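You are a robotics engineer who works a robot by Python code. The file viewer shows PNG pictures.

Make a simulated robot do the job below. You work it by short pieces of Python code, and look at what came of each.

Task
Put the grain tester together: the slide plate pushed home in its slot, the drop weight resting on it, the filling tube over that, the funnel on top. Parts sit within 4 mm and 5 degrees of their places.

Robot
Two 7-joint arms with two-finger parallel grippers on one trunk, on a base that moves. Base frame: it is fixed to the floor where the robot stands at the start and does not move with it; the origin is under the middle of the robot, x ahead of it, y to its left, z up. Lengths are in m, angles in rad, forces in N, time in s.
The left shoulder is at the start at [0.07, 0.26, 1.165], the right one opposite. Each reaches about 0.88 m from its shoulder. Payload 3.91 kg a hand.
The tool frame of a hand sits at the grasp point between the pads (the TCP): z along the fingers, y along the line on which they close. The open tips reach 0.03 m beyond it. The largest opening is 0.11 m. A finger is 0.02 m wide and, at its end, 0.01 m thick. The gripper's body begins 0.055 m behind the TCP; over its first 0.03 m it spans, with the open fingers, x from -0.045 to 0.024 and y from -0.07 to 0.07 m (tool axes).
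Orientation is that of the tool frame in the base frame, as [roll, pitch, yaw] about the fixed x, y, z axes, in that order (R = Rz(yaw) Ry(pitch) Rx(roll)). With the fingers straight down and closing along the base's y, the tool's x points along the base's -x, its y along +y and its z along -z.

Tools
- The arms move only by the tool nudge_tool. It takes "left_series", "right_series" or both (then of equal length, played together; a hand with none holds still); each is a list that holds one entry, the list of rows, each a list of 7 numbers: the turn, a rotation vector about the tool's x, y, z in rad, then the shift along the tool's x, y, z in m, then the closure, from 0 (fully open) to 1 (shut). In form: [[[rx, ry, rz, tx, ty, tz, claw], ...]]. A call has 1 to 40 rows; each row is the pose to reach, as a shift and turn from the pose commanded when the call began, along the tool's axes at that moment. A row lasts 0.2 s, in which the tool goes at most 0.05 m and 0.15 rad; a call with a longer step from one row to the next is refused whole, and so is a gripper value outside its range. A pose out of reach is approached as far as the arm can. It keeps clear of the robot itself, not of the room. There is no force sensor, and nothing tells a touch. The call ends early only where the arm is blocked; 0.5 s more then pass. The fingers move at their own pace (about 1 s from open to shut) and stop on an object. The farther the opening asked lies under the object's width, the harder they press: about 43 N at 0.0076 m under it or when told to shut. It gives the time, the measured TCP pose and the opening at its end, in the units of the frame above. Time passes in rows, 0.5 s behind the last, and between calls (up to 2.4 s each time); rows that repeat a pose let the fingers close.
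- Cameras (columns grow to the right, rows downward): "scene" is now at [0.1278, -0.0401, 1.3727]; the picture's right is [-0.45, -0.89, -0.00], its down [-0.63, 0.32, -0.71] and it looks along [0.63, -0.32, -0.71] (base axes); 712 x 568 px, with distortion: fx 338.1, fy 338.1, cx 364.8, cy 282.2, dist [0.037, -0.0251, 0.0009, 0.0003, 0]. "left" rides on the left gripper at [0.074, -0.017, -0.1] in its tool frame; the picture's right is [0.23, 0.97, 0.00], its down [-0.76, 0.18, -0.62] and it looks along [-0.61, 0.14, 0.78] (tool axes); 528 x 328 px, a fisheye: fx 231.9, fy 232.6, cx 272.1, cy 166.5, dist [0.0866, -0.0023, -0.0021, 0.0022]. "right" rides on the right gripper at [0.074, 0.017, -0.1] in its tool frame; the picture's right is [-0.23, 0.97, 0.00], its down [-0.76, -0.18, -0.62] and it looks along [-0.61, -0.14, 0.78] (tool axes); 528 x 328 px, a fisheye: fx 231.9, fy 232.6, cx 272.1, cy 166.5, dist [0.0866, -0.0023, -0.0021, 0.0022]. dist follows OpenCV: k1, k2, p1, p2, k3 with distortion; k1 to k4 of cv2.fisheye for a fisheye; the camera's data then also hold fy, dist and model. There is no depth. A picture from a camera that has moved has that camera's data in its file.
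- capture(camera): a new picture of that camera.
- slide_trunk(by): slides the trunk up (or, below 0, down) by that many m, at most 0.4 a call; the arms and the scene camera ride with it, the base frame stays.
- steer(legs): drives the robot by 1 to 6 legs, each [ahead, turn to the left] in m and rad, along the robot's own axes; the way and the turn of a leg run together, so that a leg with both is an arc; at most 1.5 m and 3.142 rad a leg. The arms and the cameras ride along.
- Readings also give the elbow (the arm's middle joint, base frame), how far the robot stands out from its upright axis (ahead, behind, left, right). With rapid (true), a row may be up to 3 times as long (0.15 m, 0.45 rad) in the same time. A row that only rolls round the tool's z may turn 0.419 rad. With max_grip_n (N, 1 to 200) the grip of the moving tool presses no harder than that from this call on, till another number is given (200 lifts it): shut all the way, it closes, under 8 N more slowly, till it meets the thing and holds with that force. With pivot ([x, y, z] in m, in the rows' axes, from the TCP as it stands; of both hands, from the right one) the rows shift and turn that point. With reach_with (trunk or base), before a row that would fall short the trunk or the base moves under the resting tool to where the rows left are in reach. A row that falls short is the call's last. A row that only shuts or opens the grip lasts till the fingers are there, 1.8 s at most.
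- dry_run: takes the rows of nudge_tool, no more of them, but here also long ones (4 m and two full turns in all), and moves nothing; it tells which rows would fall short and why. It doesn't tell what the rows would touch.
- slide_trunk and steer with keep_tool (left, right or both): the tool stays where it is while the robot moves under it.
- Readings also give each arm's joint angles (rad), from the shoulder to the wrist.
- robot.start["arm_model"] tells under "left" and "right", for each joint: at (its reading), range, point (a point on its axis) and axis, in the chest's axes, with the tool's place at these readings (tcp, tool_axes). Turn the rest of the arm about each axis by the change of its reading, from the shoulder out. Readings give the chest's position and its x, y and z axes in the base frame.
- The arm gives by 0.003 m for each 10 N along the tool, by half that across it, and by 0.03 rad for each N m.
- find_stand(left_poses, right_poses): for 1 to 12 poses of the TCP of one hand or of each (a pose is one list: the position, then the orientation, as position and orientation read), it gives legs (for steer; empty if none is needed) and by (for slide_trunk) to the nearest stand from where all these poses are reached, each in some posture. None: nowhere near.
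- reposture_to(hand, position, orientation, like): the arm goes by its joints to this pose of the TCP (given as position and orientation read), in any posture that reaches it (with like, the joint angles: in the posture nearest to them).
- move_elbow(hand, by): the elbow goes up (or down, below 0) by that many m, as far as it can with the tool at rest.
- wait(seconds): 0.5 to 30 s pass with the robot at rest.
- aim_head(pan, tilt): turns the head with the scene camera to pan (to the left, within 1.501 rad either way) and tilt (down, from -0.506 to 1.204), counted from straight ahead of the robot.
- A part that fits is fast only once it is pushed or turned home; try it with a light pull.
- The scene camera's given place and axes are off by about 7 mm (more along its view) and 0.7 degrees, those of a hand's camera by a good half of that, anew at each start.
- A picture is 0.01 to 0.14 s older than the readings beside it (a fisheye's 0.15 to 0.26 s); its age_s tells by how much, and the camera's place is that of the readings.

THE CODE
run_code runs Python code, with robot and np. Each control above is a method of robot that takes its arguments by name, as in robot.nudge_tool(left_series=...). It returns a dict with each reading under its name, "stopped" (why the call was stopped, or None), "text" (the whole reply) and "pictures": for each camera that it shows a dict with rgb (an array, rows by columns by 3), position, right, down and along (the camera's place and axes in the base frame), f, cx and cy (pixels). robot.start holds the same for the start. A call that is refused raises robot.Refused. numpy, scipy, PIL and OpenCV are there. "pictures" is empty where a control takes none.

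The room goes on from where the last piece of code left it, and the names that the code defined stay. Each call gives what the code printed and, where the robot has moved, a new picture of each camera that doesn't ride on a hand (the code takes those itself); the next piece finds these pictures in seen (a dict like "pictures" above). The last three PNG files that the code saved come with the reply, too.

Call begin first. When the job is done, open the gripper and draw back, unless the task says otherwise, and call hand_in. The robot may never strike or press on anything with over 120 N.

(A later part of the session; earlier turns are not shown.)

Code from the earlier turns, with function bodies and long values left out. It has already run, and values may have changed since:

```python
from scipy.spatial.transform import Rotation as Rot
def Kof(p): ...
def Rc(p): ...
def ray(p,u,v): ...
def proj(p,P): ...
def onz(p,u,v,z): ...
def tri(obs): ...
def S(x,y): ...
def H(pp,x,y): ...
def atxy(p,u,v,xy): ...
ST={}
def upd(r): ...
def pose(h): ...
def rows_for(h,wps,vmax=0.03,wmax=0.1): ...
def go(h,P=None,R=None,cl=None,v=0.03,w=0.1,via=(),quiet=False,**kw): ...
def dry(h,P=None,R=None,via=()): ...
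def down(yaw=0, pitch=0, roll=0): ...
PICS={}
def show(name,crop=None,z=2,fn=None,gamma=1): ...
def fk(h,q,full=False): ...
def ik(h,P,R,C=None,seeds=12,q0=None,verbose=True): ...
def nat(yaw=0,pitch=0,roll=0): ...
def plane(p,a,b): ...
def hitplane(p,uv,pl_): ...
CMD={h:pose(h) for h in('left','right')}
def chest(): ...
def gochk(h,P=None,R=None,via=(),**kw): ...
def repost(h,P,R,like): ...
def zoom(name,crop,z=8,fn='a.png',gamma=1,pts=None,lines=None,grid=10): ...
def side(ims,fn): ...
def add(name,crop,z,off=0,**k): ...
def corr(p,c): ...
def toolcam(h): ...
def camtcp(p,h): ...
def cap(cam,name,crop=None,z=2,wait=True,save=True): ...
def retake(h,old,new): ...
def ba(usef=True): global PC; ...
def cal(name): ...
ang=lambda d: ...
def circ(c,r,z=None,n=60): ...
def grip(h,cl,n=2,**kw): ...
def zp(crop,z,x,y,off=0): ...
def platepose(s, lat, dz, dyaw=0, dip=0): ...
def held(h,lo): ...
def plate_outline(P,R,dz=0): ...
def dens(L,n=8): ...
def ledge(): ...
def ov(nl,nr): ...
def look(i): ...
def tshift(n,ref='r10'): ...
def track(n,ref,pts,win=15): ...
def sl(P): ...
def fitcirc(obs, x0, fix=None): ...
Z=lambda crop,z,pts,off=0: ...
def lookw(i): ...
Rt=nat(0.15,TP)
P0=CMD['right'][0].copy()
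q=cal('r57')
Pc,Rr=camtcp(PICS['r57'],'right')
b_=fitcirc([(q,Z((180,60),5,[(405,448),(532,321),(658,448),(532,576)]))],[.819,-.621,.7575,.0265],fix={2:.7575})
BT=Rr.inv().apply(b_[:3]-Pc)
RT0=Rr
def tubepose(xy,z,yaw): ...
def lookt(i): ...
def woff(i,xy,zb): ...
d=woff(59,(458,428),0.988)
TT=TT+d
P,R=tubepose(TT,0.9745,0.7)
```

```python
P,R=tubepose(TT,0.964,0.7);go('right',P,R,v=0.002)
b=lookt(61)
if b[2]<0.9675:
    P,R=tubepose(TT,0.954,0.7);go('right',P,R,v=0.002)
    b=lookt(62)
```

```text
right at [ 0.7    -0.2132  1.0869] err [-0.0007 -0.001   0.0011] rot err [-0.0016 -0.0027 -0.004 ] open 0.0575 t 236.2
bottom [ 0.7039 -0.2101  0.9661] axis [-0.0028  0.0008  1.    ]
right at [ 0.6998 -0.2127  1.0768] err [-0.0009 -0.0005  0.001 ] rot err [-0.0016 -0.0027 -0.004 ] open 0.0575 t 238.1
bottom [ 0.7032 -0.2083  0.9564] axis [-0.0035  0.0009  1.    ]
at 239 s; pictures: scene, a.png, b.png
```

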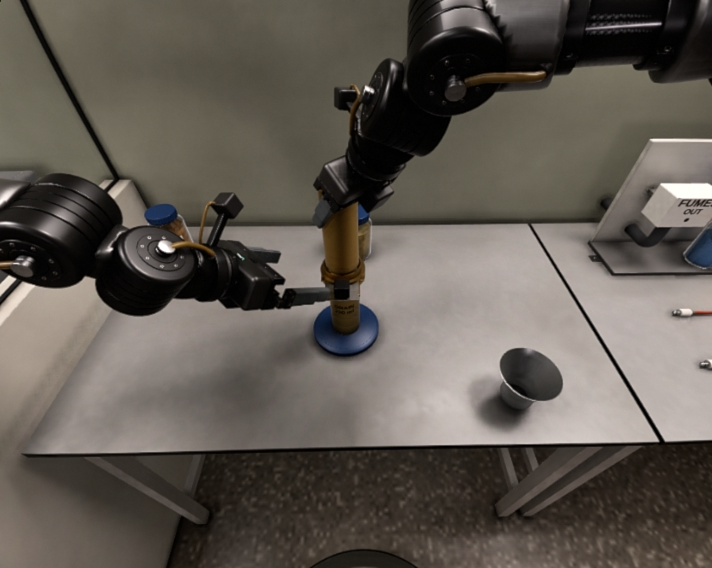

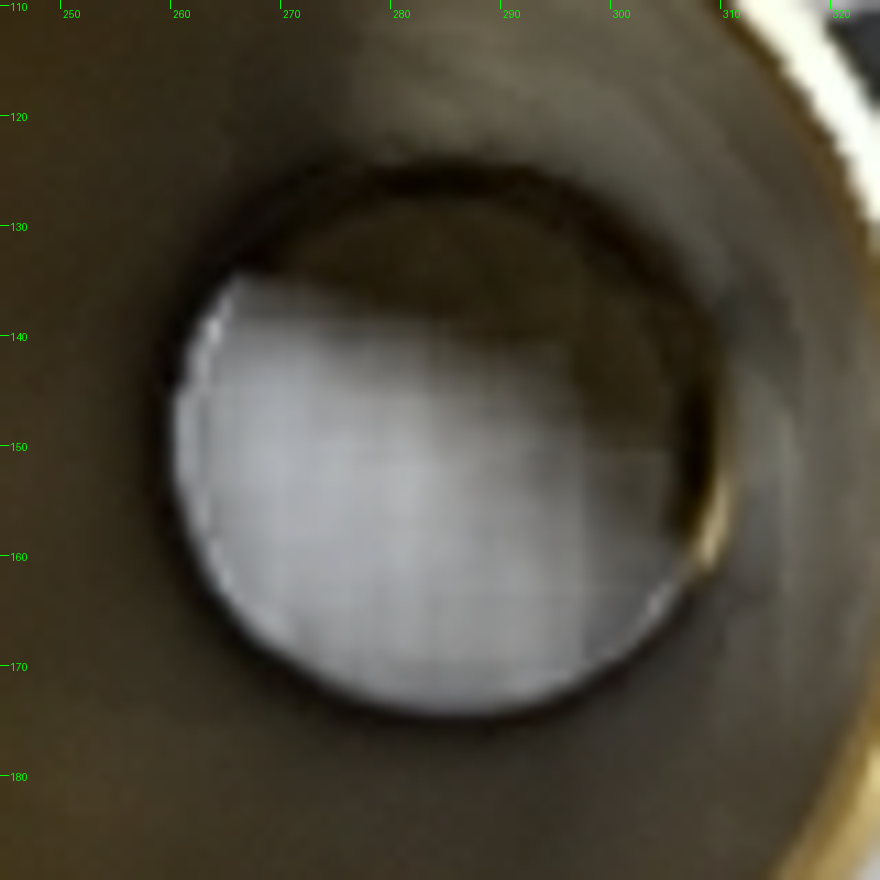

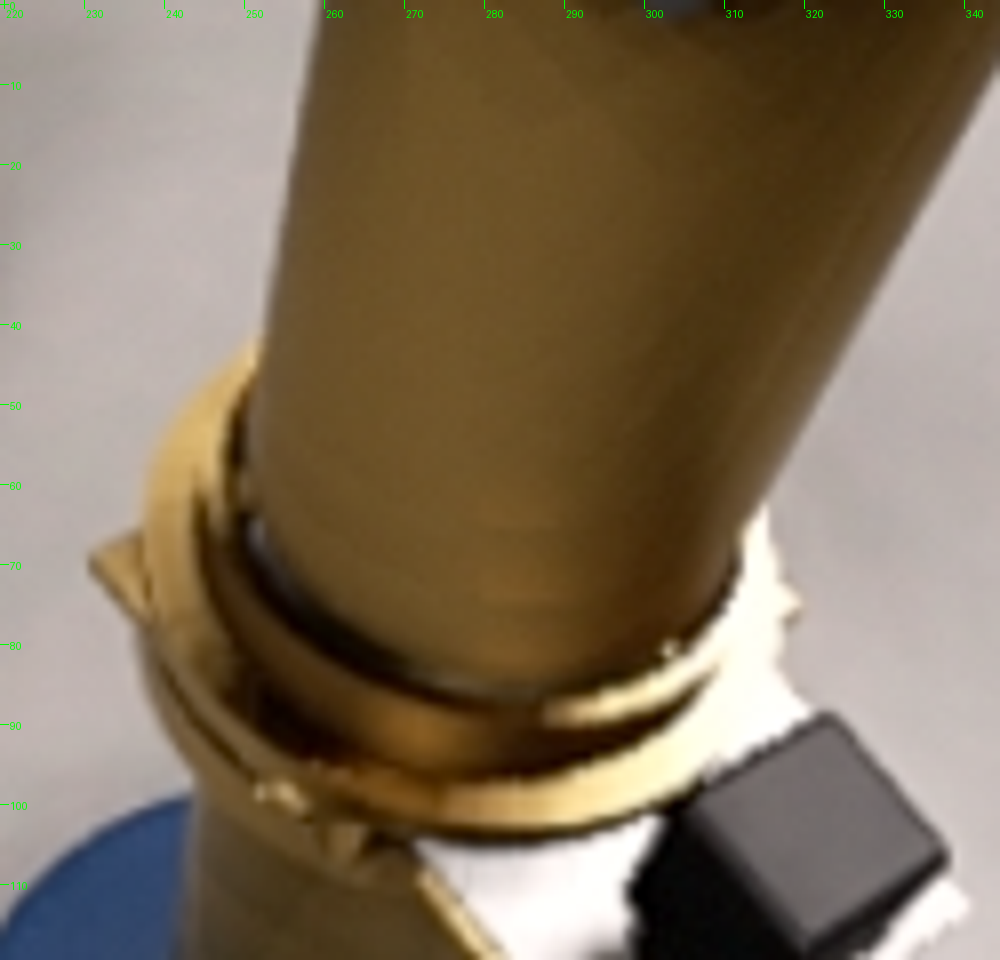

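```python
TT=TT+0.0008*np.array([0.75,0.66])
for i,z in enumerate([0.9535,0.948,0.944,0.941,0.939,0.9375]):
    P,R=tubepose(TT,z,0.7);go('right',P,R,v=0.0015,quiet=True)
    b=lookt(63+i);print('   cmd',z,'lag',round(b[2]-z,4),'jar in right cam / base',track('r%d'%(63+i),'r62',[[286,120]]).tolist())
    if b[2]-z>0.0042: break
```

```text
bottom [ 0.7043 -0.2093  0.9545] axis [-0.0026  0.0008  1.    ]
   cmd 0.9535 lag 0.001 jar in right cam / base [[-1.04, 0.39]]
bottom [ 0.7042 -0.2101  0.9494] axis [-0.0026  0.0005  1.    ]
   cmd 0.948 lag 0.0014 jar in right cam / base [[-2.94, -0.49]]
bottom [ 0.7028 -0.2095  0.9465] axis [-0.0002  0.004   1.    ]
   cmd 0.944 lag 0.0025 jar in right cam / base [[-2.65, -0.51]]
bottom [ 0.7051 -0.2092  0.943 ] axis [-0.0032  0.0008  1.    ]
   cmd 0.941 lag 0.002 jar in right cam / base [[-3.86, -0.7]]
bottom [ 0.7048 -0.2091  0.9412] axis [-0.0037  0.0017  1.    ]
   cmd 0.939 lag 0.0022 jar in right cam / base [[-2.91, -0.89]]
bottom [ 0.7051 -0.208   0.9409] axis [-0.0045 -0.0012  1.    ]
   cmd 0.9375 lag 0.0034 jar in right cam / base [[-3.18, -0.98]]
at 246 s; pictures: scene, a.png, b.png
```

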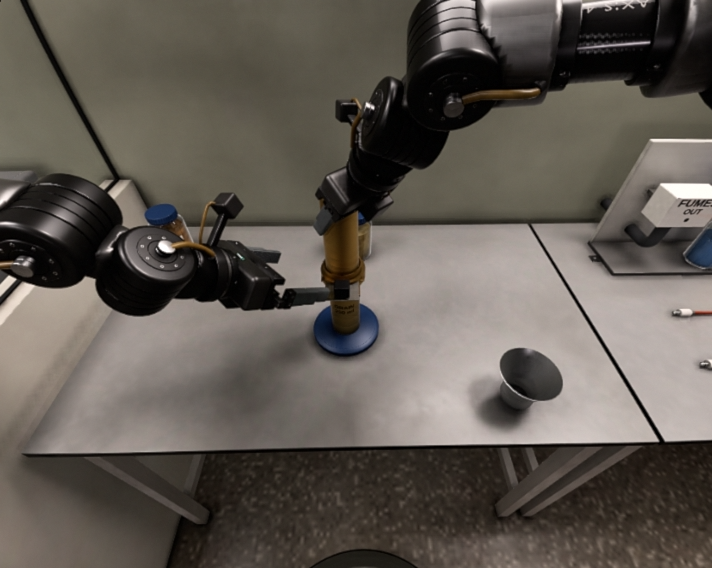

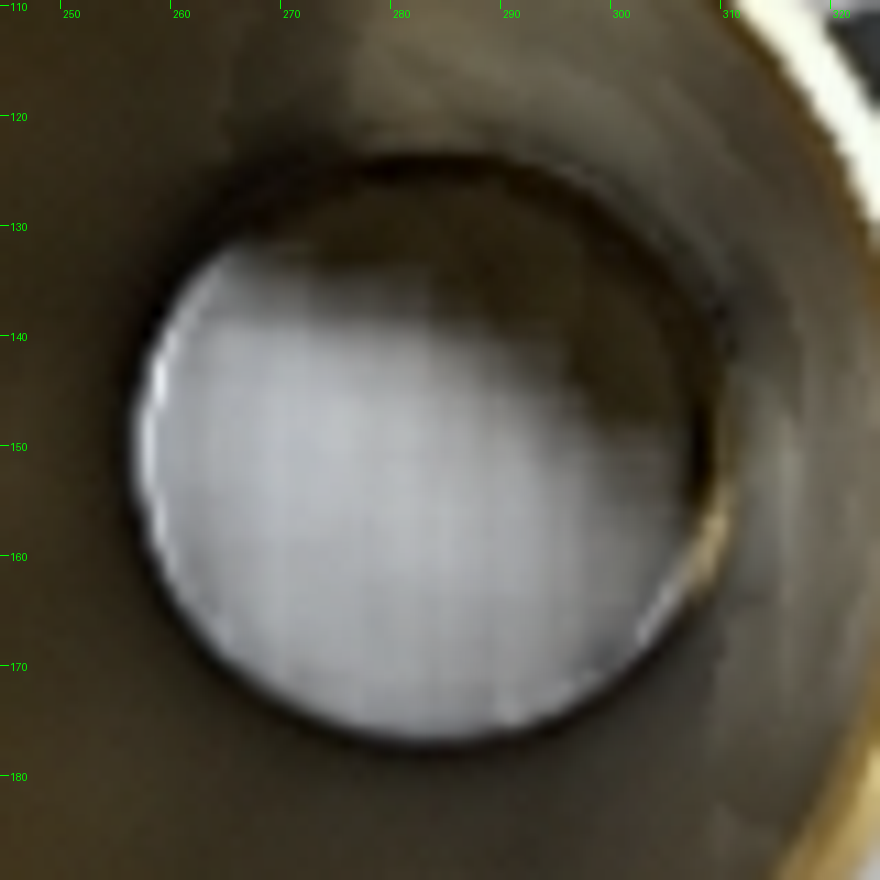

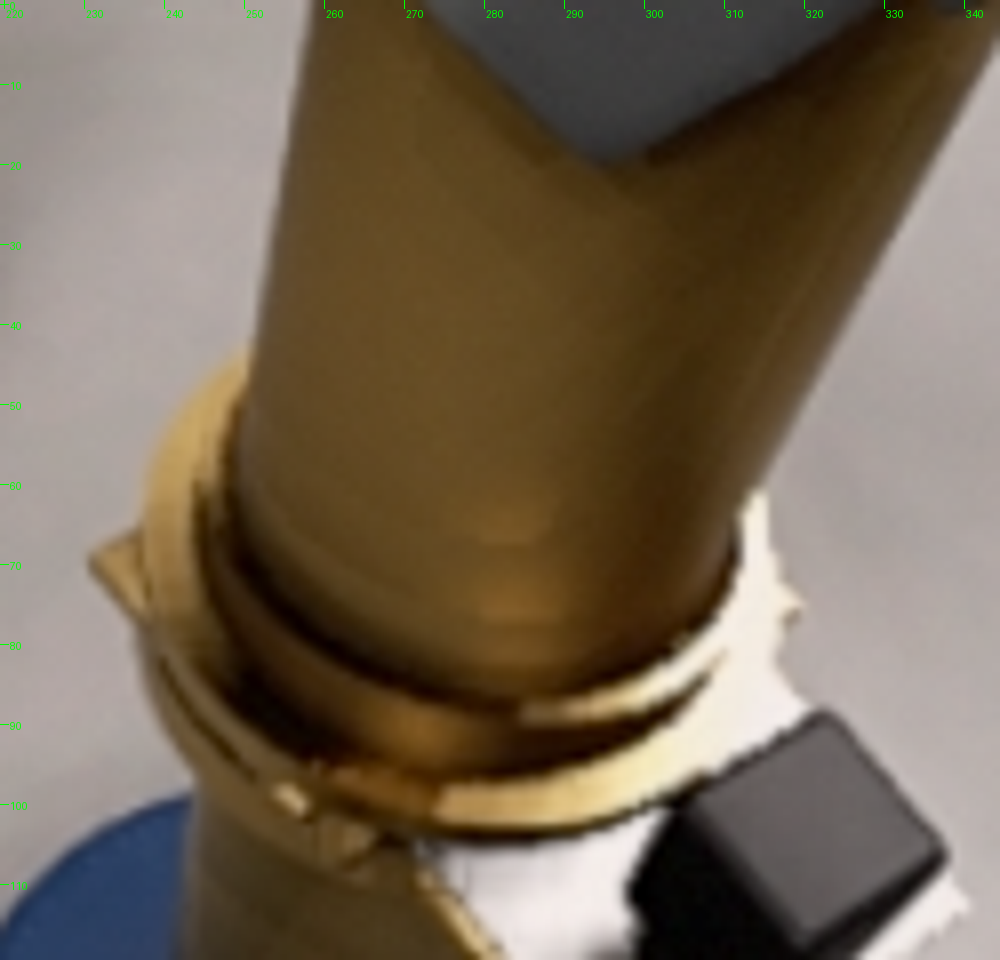

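```python
P,R=tubepose(TT,0.939,0.7);go('right',P,R,quiet=True)
cap('right','r70',save=False)
grip('right',0.35,2);grip('right',0.1,2)
cap('right','r71',save=False)
side([zoom('r70',(185,70,350,230),4,None,gamma=.7),zoom('r71',(185,70,350,230),4,None,gamma=.7)],'a.png')
go('right',P-R.apply([0,0,0.09])+[0,0,0.005],R,v=0.012)
cap('right','r72');cap('left','l72',wait=False)
```

```text
right open 0.0719 [ 0.7008 -0.2113  1.0626] None
right open 0.0988 [ 0.7003 -0.2113  1.0617] None
right at [ 0.6611 -0.2456  1.1425] err [-0.0013 -0.0012  0.0024] rot err [ 0.0023 -0.002  -0.0007] open 0.0988 t 251.6
at 252 s; pictures: scene, a.png, r72.png, l72.png
```

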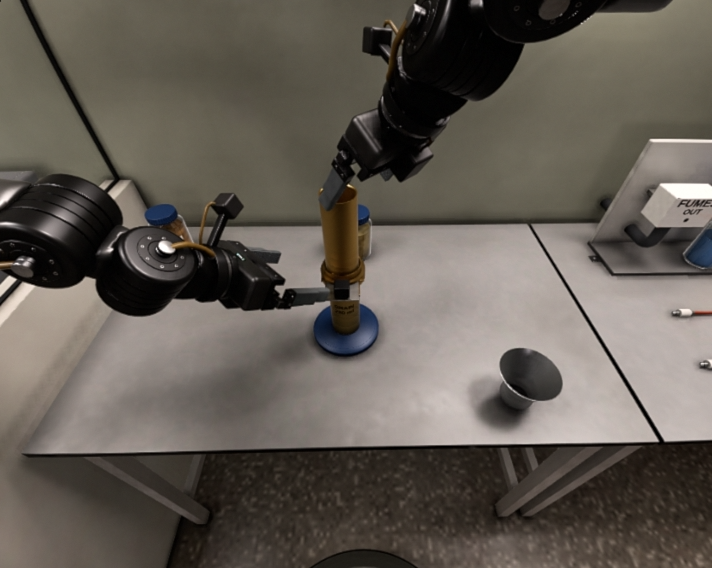

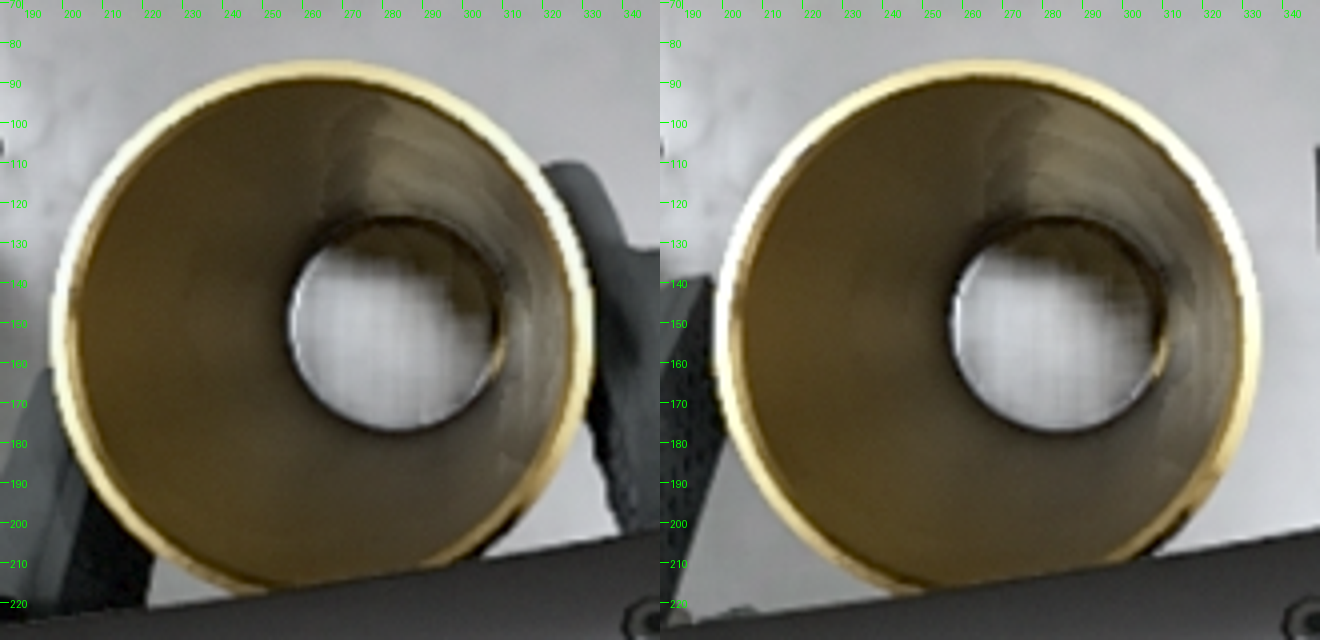

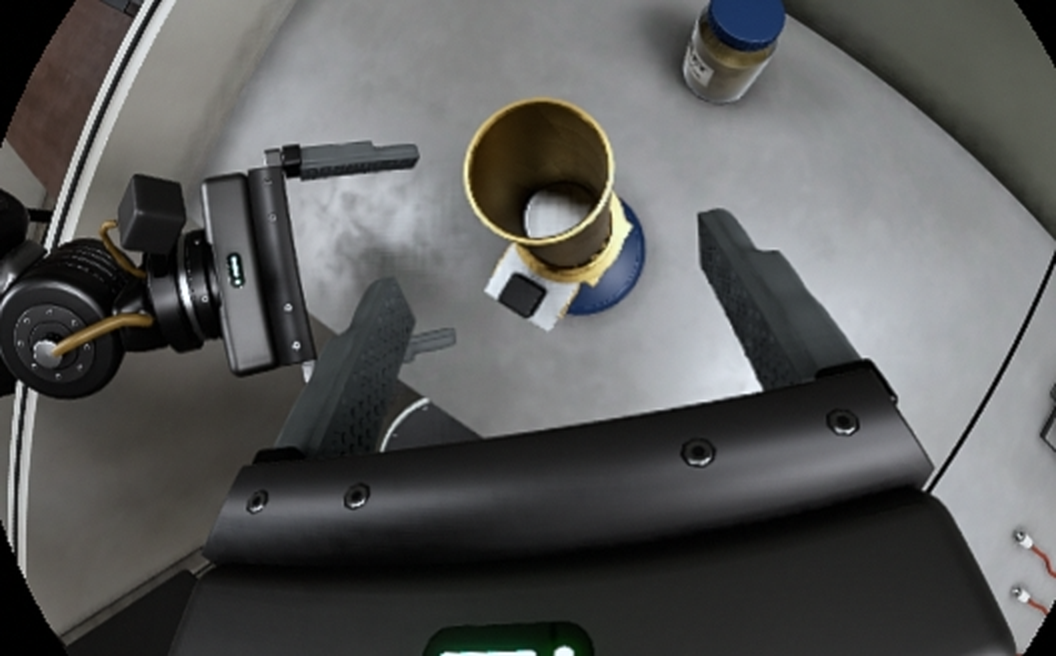

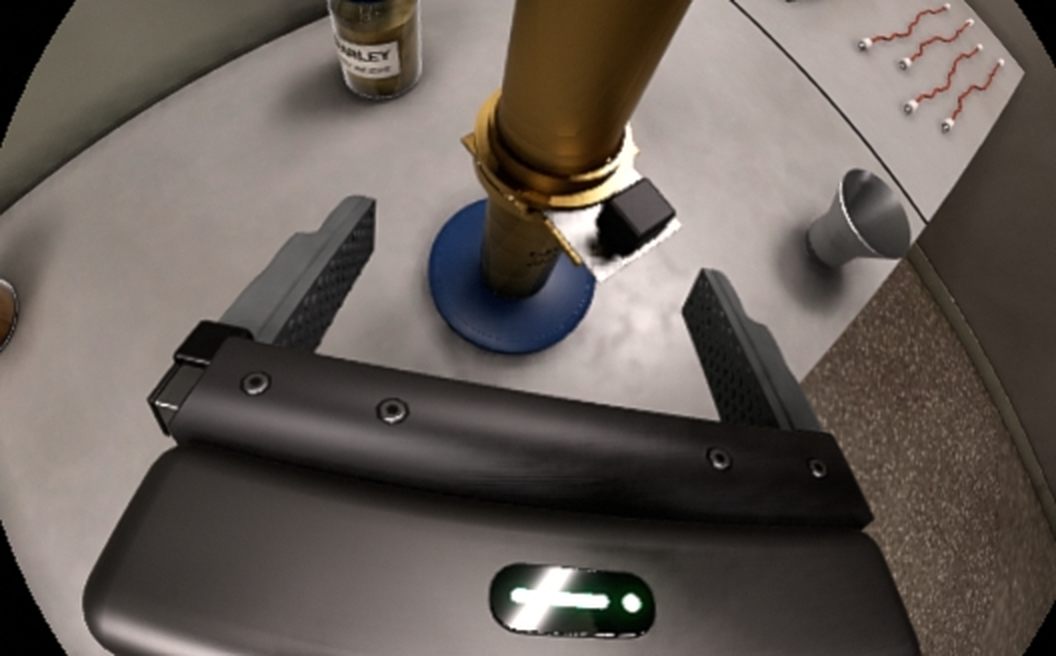

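```python
gochk('right',[0.58,-0.42,1.08],nat(0.5,0.4),v=0.025,cl=0)
gochk('right',[0.505,-0.52,0.93],nat(0.3,0.35),v=0.025)
cap('right','r73')
gochk('right',[0.54,-0.52,0.92],nat(0.0,-0.2),v=0.025)
cap('right','r74')
```

```text
right at [ 0.579  -0.4189  1.082 ] err [-0.001   0.0011  0.002 ] rot err [ 0.0021 -0.0068 -0.0016] open 0.1097 t 254.5
   q [2.253, 0.637, -1.869, 2.229, -1.114, 0.152, -0.511] elbow [0.4013, -0.6897, 1.3537]
right at [ 0.5047 -0.5188  0.9317] err [-0.0003  0.0012  0.0017] rot err [-0.0056 -0.0028 -0.0013] open 0.1097 t 257.2
   q [2.007, 0.892, -2.066, 2.506, -1.133, -0.281, -0.419] elbow [0.3789, -0.7643, 1.2575]
right at [ 0.541  -0.5204  0.9218] err [ 0.001  -0.0004  0.0018] rot err [-0.0026 -0.003  -0.0055] open 0.1097 t 259.5
   q [1.958, 0.632, -2.112, 1.977, -1.248, 0.351, -0.375] elbow [0.4504, -0.6923, 1.2679]
at 260 s; pictures: scene, r73.png, r74.png
```

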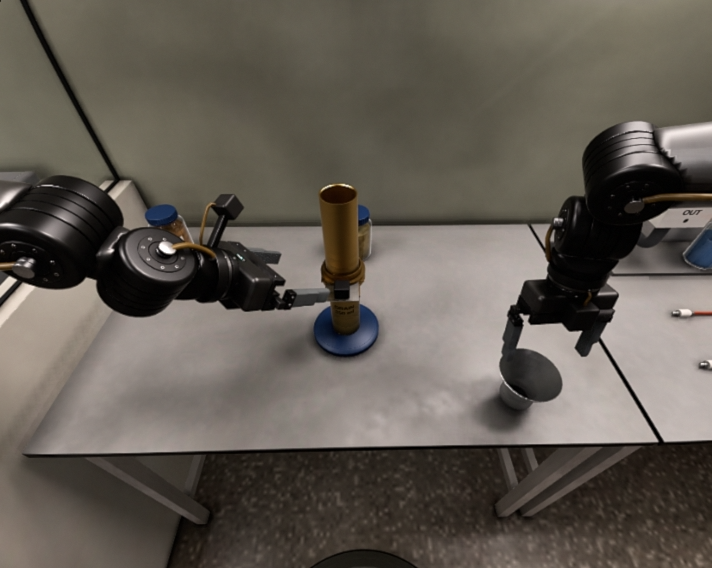

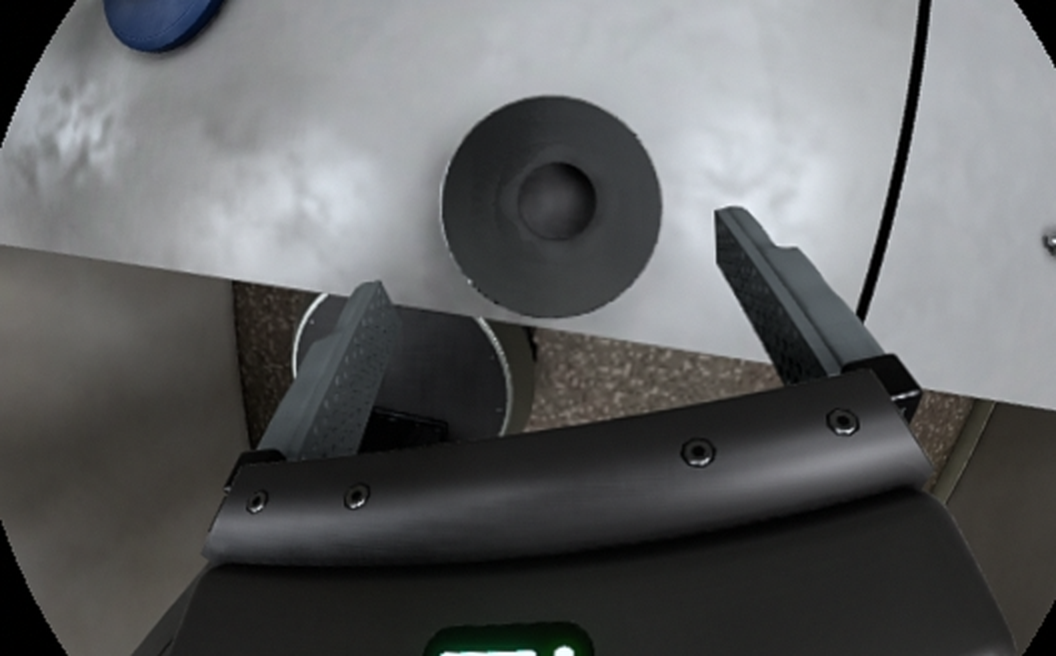

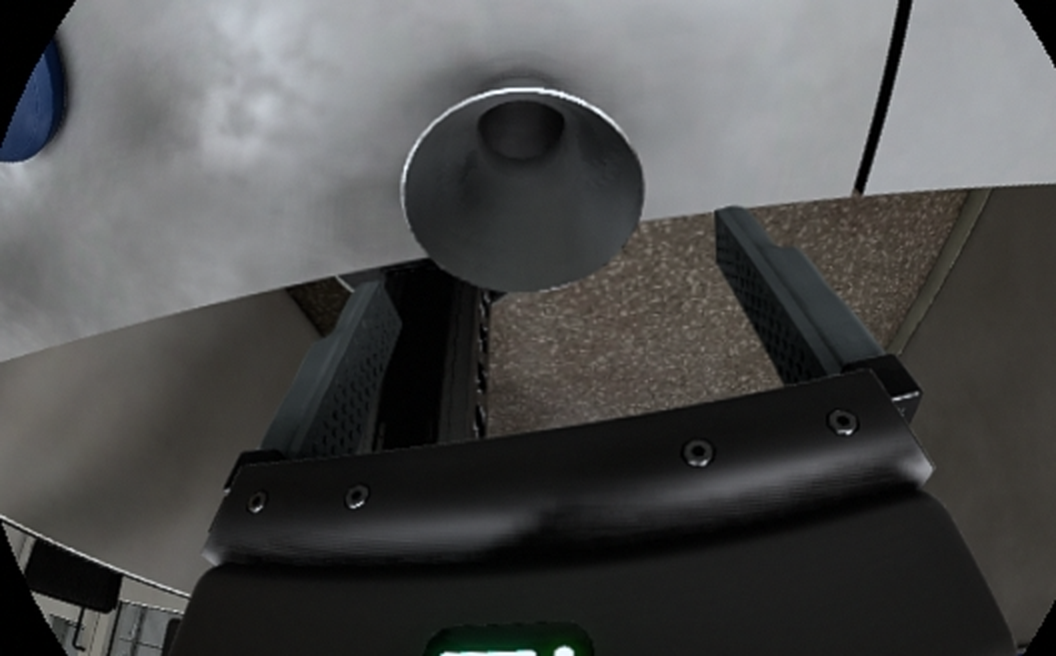

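```python
gochk('right',[0.63,-0.52,0.845],nat(0.0,-0.45),via=[([0.63,-0.52,0.92],nat(0.0,-0.35))],v=0.02)
cap('right','r75',save=False)
zoom('r73',(210,40,340,170),7,'a.png',gamma=.6)
zoom('r74',(190,30,335,155),7,'b.png',gamma=.6)
c_=proj(cal('r75'),[[0.53,-0.52,0.8]])[0].astype(int);cr=(int(c_[0]-75),int(c_[1]-65),int(c_[0]+75),int(c_[1]+75));print(cr)
zoom('r75',cr,7,'c.png',gamma=.7)
```

```text
right at [ 0.6311 -0.5212  0.8479] err [ 0.0011 -0.0012  0.0029] rot err [-0.0023  0.     -0.0049] open 0.1097 t 262.3
   q [1.745, 0.255, -2.372, 1.18, -1.279, 0.757, -0.86] elbow [0.5286, -0.5708, 1.2031]
(210, 98, 360, 238)
at 263 s; pictures: scene, a.png, b.png, c.png
```

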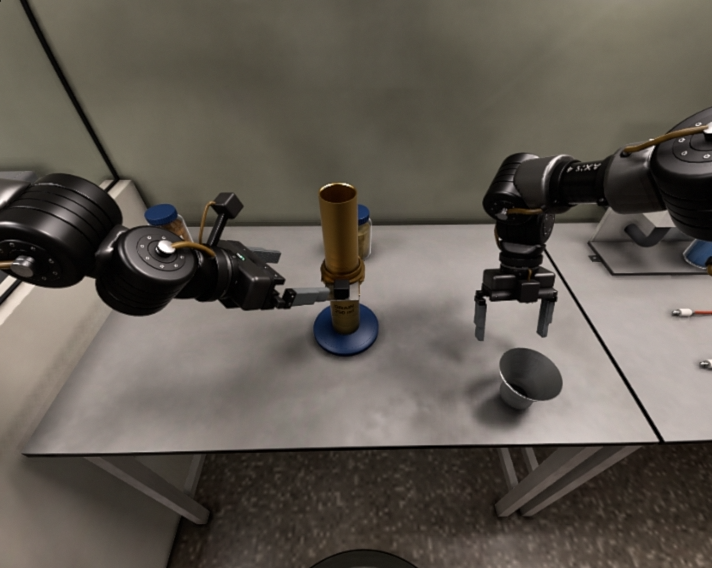

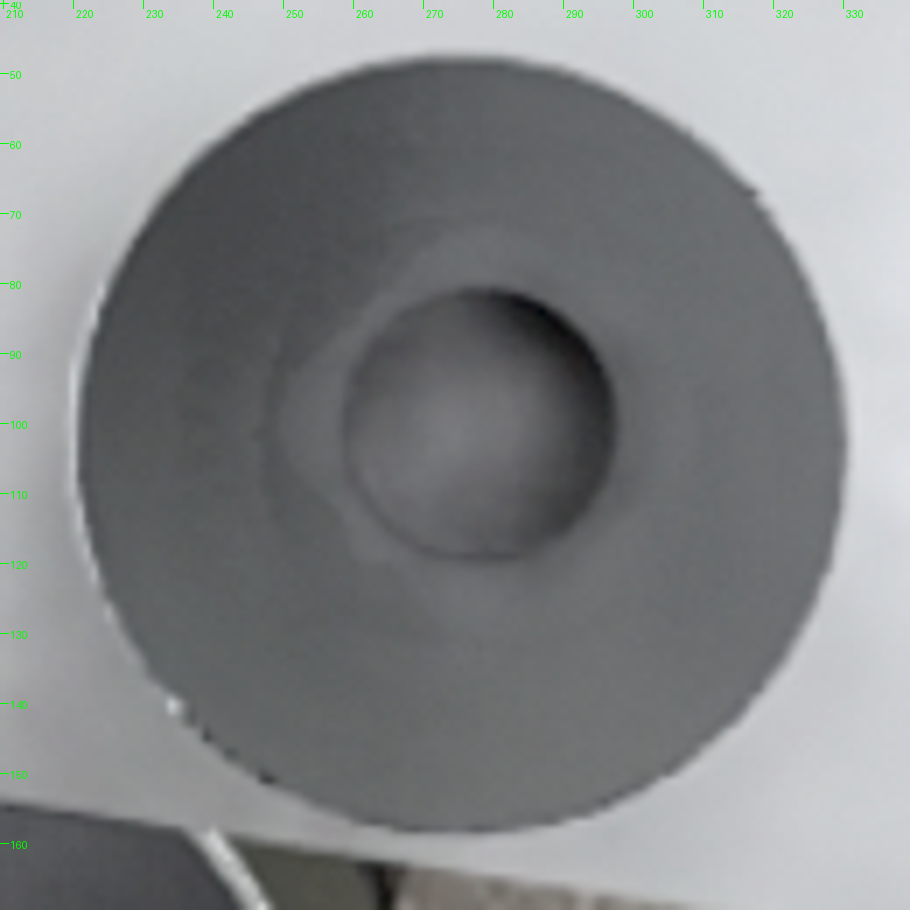

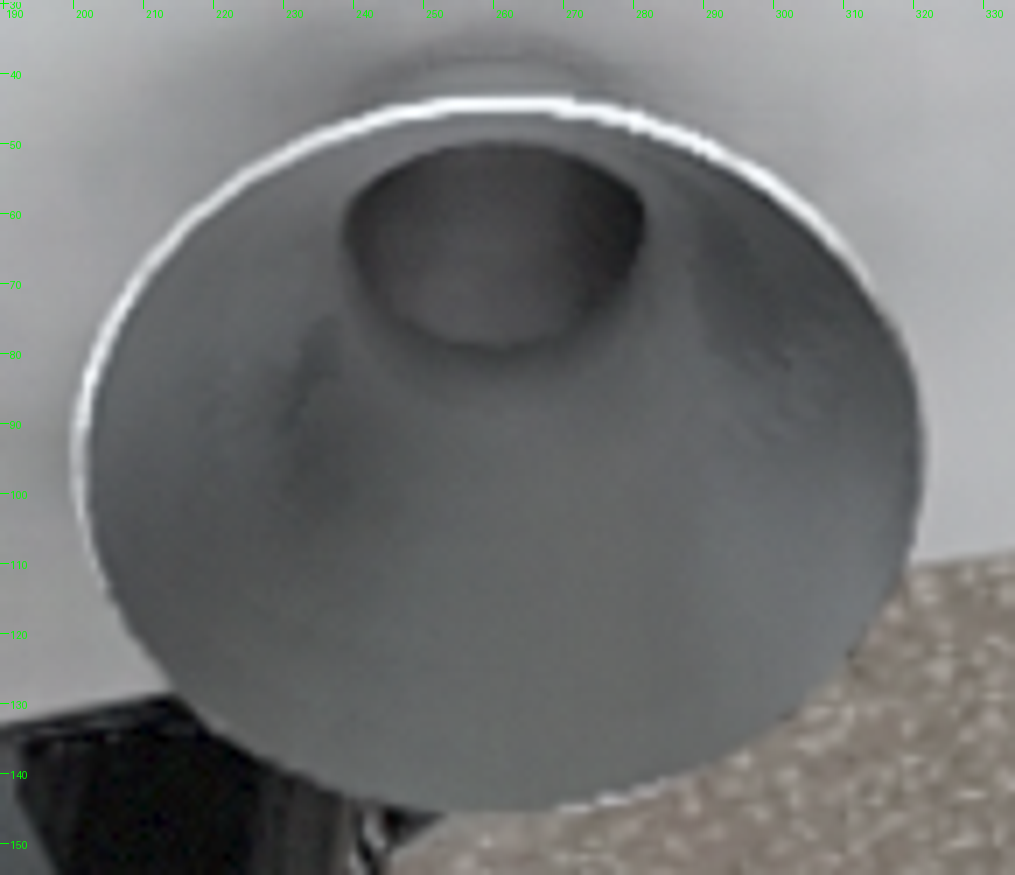

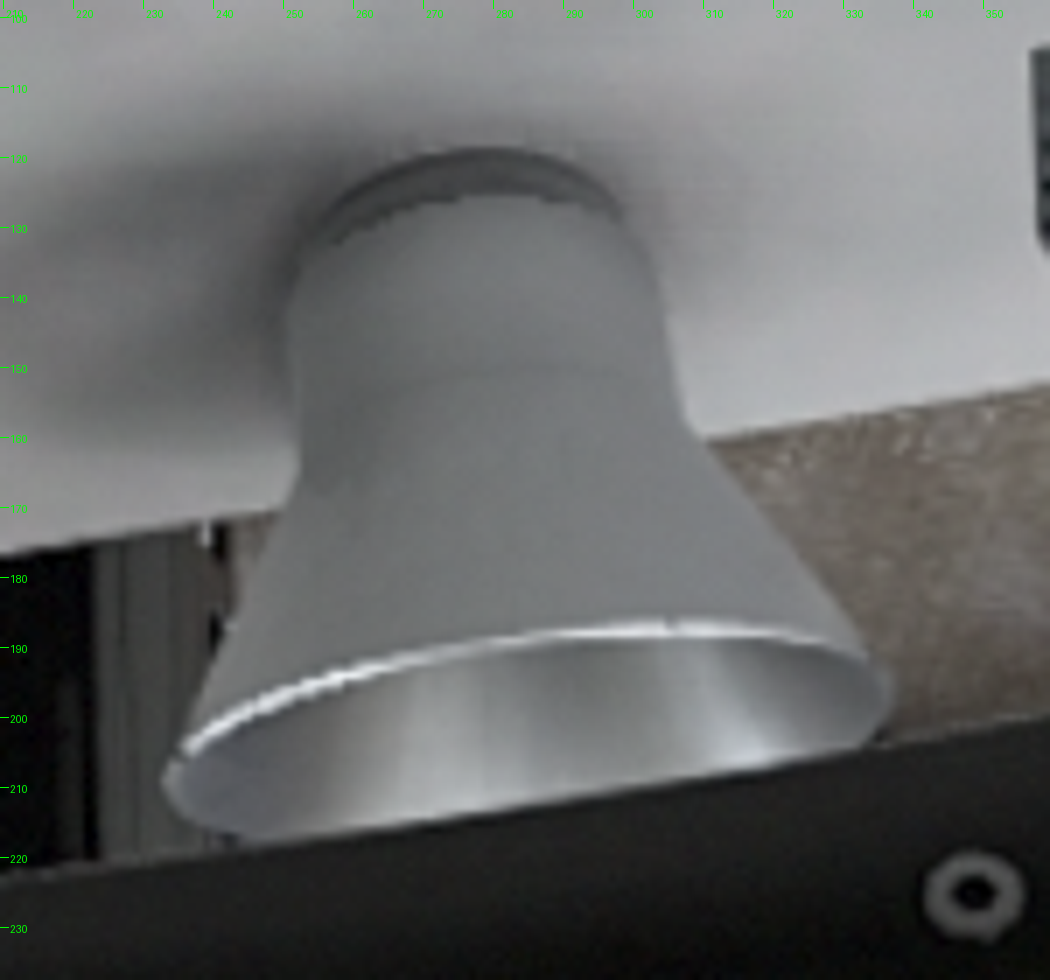

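```python
q3,q4,q5=cal('r73'),cal('r74'),cal('r75')
fr=fitcirc([(q3,Z((210,40),7,[(72,440),(460,52),(849,440),(460,833),(185,165),(735,170),(733,718),(190,720)])),
 (q4,Z((190,30),7,[(70,460),(500,94),(926,450),(500,815),(200,197),(790,190),(800,705),(200,715)])),
 (q5,Z((210,98),7,[(160,785),(892,690),(540,626),(300,678),(750,622)]))],[.53,-.52,.84,.05])
print('hole');fh=fitcirc([(q3,Z((210,40),7,[(343,425),(480,288),(617,425),(480,562)]))],[.53,-.52,.7575,.024],fix={2:.7575})
print('spigot foot');fs=fitcirc([(q5,Z((210,98),7,[(480,147),(380,175),(580,175),(325,225),(620,215)]))],[fr[0],fr[1],.7575,.025],fix={0:fr[0],1:fr[1]})
print('shoulder');fs2=fitcirc([(q5,Z((210,98),7,[(490,194),(390,210),(580,203),(315,255),(645,250)]))],[fr[0],fr[1],.77,.029],fix={0:fr[0],1:fr[1]})
print('neck top');fs3=fitcirc([(q5,Z((210,98),7,[(520,367),(400,385),(620,378),(299,475),(688,425)]))],[fr[0],fr[1],.79,.029],fix={0:fr[0],1:fr[1]})
zoom('r75',cr,7,'c.png',gamma=.7,pts=proj(q5,np.vstack([circ(x,x[3],n=30) for x in(fr,fs,fs2,fs3)])))
```

```text
[ 0.5274 -0.5124  0.8431  0.0496] rms 1.0
hole
[ 0.5266 -0.513   0.7575  0.0241] rms 0.03
spigot foot
[ 0.5274 -0.5124  0.7611  0.0258] rms 1.04
shoulder
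[ 0.5274 -0.5124  0.7709  0.0296] rms 0.38
neck top
[ 0.5274 -0.5124  0.7985  0.029 ] rms 0.89
at 263 s; pictures: c.png
```

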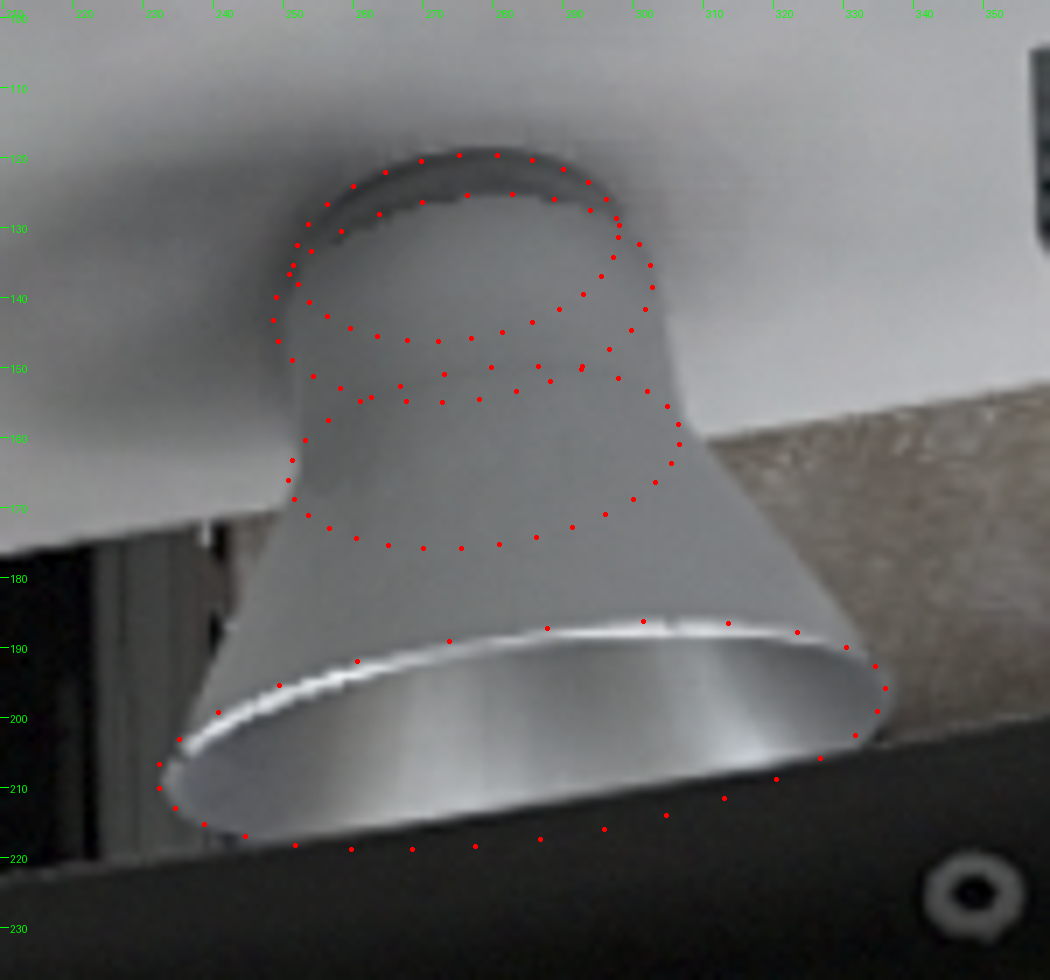

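```python
FC=np.array([0.527,-0.5127]);FP=1.2
for yw in(0.5,0.9,1.2):
    Rf=nat(yw,FP);Pf=np.r_[FC,0.7835]-Rf.apply([0,0,0.013]);print(yw,Pf)
    ik('right',Pf,Rf,seeds=1,q0=[1.5,0.9,-2.1,2.1,0.2,-0.3,-1.7]);ik('right',Pf-Rf.apply([0,0,0.08]),Rf,seeds=1,q0=[1.5,0.9,-2.1,2.1,0.2,-0.3,-1.7])
    ik('right',np.r_[0.705,-0.209,1.12]-Rf.apply([0,0,0.013]),Rf,seeds=1,q0=[1.5,0.9,-2.1,2.1,0.2,-0.3,-1.7])
gochk('right',[0.60,-0.56,0.96],nat(0.3,0.2),via=[([0.63,-0.52,0.92],nat(0.0,-0.35))],v=0.02)
yw=1.0;Rf=nat(yw,FP);Pf=np.r_[FC,0.7835]-Rf.apply([0,0,0.013])
dry('right',Pf,Rf,via=[([0.5,-0.6,0.95],nat(0.9,0.9)),(Pf-Rf.apply([0,0,0.09]),Rf)])
```

```text
0.5 [ 0.5164 -0.5185  0.7882]
   right [ 0.21  1.19 -1.19  2.15  0.41 -0.24 -2.35] margin 0.36 elbow [ 0.18 -0.81  1.  ]
   right [-0.02  1.39 -1.15  2.28  0.57 -0.13 -2.4 ] margin 0.23 elbow [ 0.14 -0.83  1.06]
   right [ 1.87  0.29 -1.62  2.04 -0.91 -0.81 -0.58] margin 0.47 elbow [ 0.51 -0.58  1.27]
0.9 [ 0.5195 -0.5222  0.7882]
   right [ 0.42  1.25 -1.22  1.97  0.04  0.2  -2.29] margin 0.54 elbow [ 0.2  -0.82  1.03]
   right [ 0.22  1.45 -1.1   2.02  0.13  0.35 -2.27] margin 0.49 elbow [ 0.16 -0.84  1.09]
   right [ 1.57  0.47 -1.3   1.94 -0.7  -0.4  -1.29] margin 0.57 elbow [ 0.5  -0.64  1.17]
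1.2 [ 0.5226 -0.524   0.7882]
   right [ 0.69  1.21 -1.39  1.81 -0.19  0.52 -2.37] margin 0.63 elbow [ 0.24 -0.82  1.04]
   right [ 0.65  1.37 -1.32  1.79 -0.21  0.69 -2.38] margin 0.62 elbow [ 0.2  -0.83  1.08]
   right [ 1.55  0.49 -1.29  1.77 -0.64  0.03 -1.55] margin 0.74 elbow [ 0.5  -0.65  1.16]
right at [ 0.5991 -0.5595  0.9629] err [-0.0009  0.0005  0.0029] rot err [-0.0025 -0.0071 -0.0019] open 0.1097 t 265.4
   q [2.114, 0.798, -2.169, 2.032, -1.093, 0.096, -0.77] elbow [0.3909, -0.7393, 1.2919]
every row is in reach
at 265 s; pictures: scene
```

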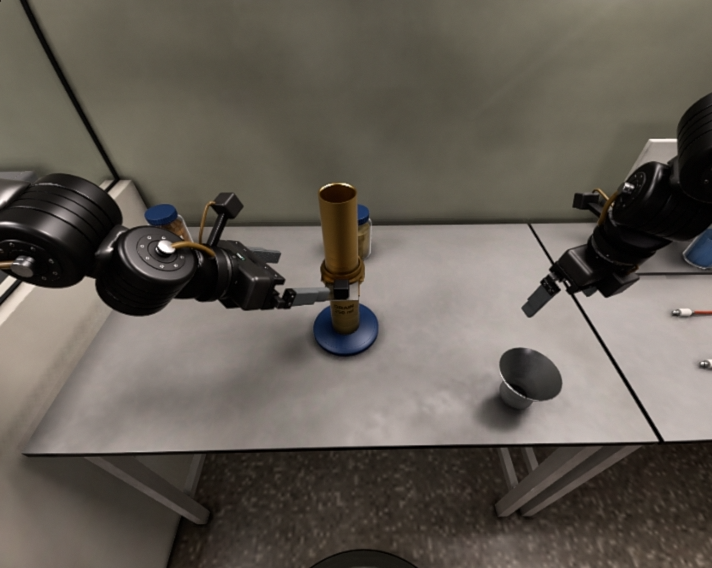

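```python
yw=0.9;Rf=nat(yw,FP);Pf=np.r_[FC,0.7835]-Rf.apply([0,0,0.013])
off=np.array([0.001,0.0005,-0.001])
gochk('right',[0.49,-0.6,0.94],nat(0.9,0.9),v=0.02)
gochk('right',Pf-Rf.apply([0,0,0.10])+[0,0,0.01],Rf,v=0.015)
gochk('right',Pf-Rf.apply([0,0,0.045])+off,Rf,v=0.01)
cap('right','r76');q=cal('r76')
RINGS=lambda c,dz=0:np.vstack([circ(c,r,z+dz,n=24) for r,z in[(0.0495,0.843),(0.029,0.7695),(0.0255,0.7575)]])
zoom('r76',(170,30,400,230),5,'a.png',gamma=.7,pts=proj(q,RINGS(FC)))
```

```text
right at [ 0.4892 -0.6003  0.941 ] err [-0.0008 -0.0003  0.001 ] rot err [ 0.0014 -0.0063 -0.0042] open 0.1097 t 267.7
   q [1.944, 1.642, -2.135, 2.26, -0.593, 0.19, -1.916] elbow [0.138, -0.844, 1.1448]
right at [ 0.4609 -0.5952  0.8365] err [-0.0006  0.      0.0021] rot err [-0.0031 -0.0056 -0.0004] open 0.1097 t 269.8
   q [1.527, 1.522, -2.496, 2.061, 0.274, 0.382, -2.231] elbow [0.1678, -0.8454, 1.1268]
right at [ 0.4957 -0.5549  0.8056] err [ 0.0013 -0.0004  0.0021] rot err [-0.0031 -0.0056  0.0016] open 0.1097 t 271.7
   q [1.236, 1.33, -2.288, 2.011, 0.403, 0.26, -2.208] elbow [0.2288, -0.8349, 1.1007]
at 272 s; pictures: scene, r76.png, a.png
```

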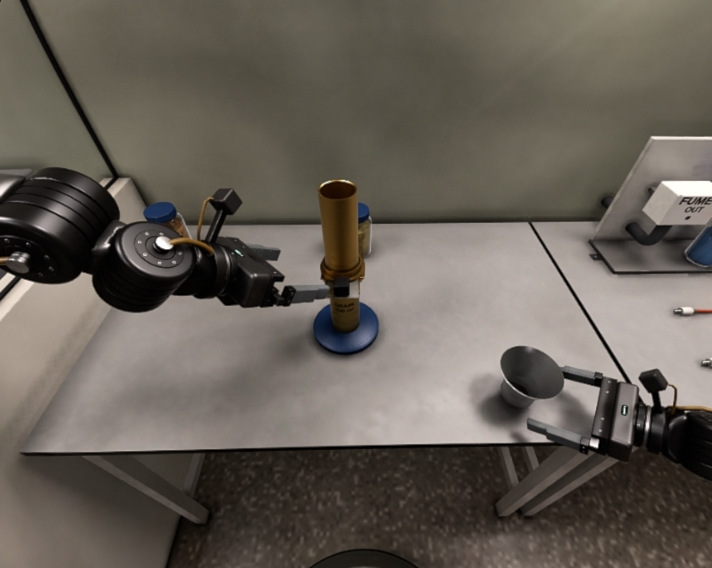

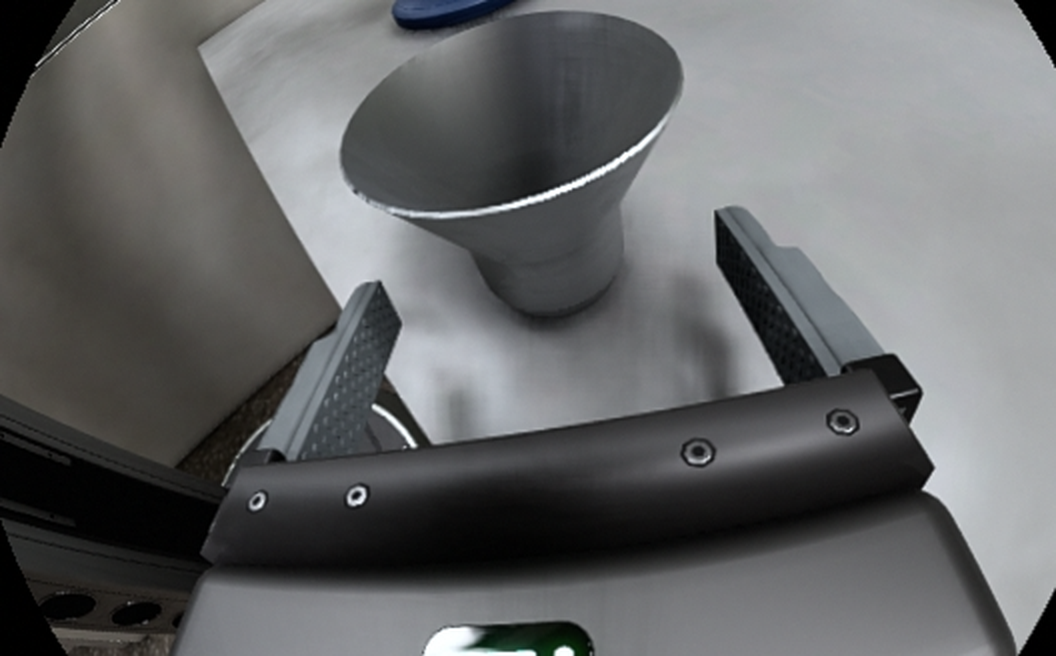

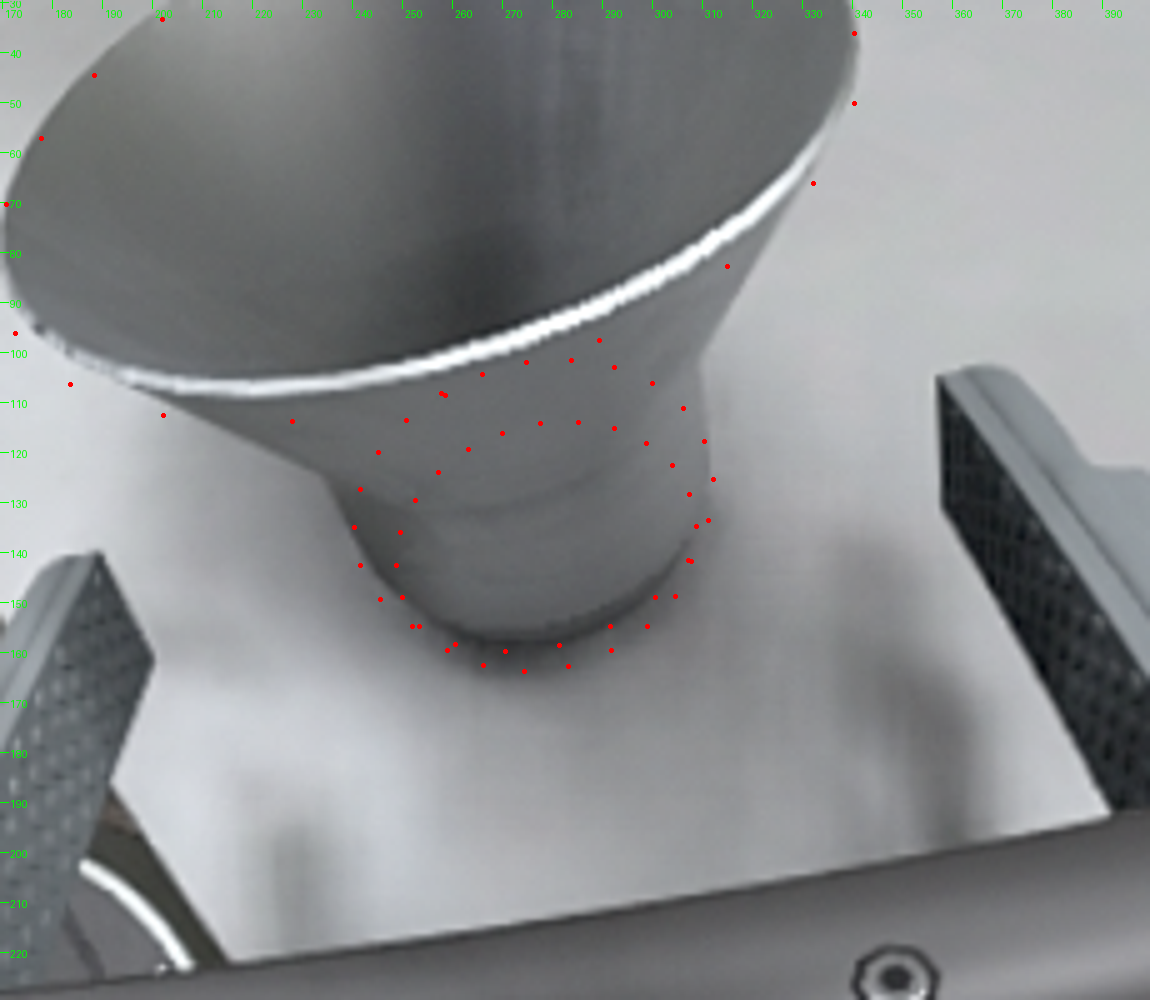

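```python
fw=np.array([np.cos(yw),np.sin(yw),0])
gochk('right',Pf+0.001*fw+[0,0,-0.0015],Rf,v=0.006)
grip('right',0.3,2)
cap('right','r77');q=cal('r77');print(camtcp(PICS['r77'],'right')[0],Pf)
cap('scene','s77',crop=(450,310,650,450),z=5)
```

```text
right at [ 0.5198 -0.5231  0.7897] err [-0.0003 -0.0017  0.003 ] rot err [-0.0044 -0.0056 -0.0023] open 0.1097 t 274.2
   q [1.1, 1.234, -2.128, 1.984, 0.387, 0.176, -2.203] elbow [0.2599, -0.8229, 1.0722]
right open 0.0763 [ 0.5199 -0.5231  0.7896] None
[ 0.5202 -0.5231  0.789 ] [ 0.5195 -0.5222  0.7882]
at 276 s; pictures: scene, r77.png, s77.png
```

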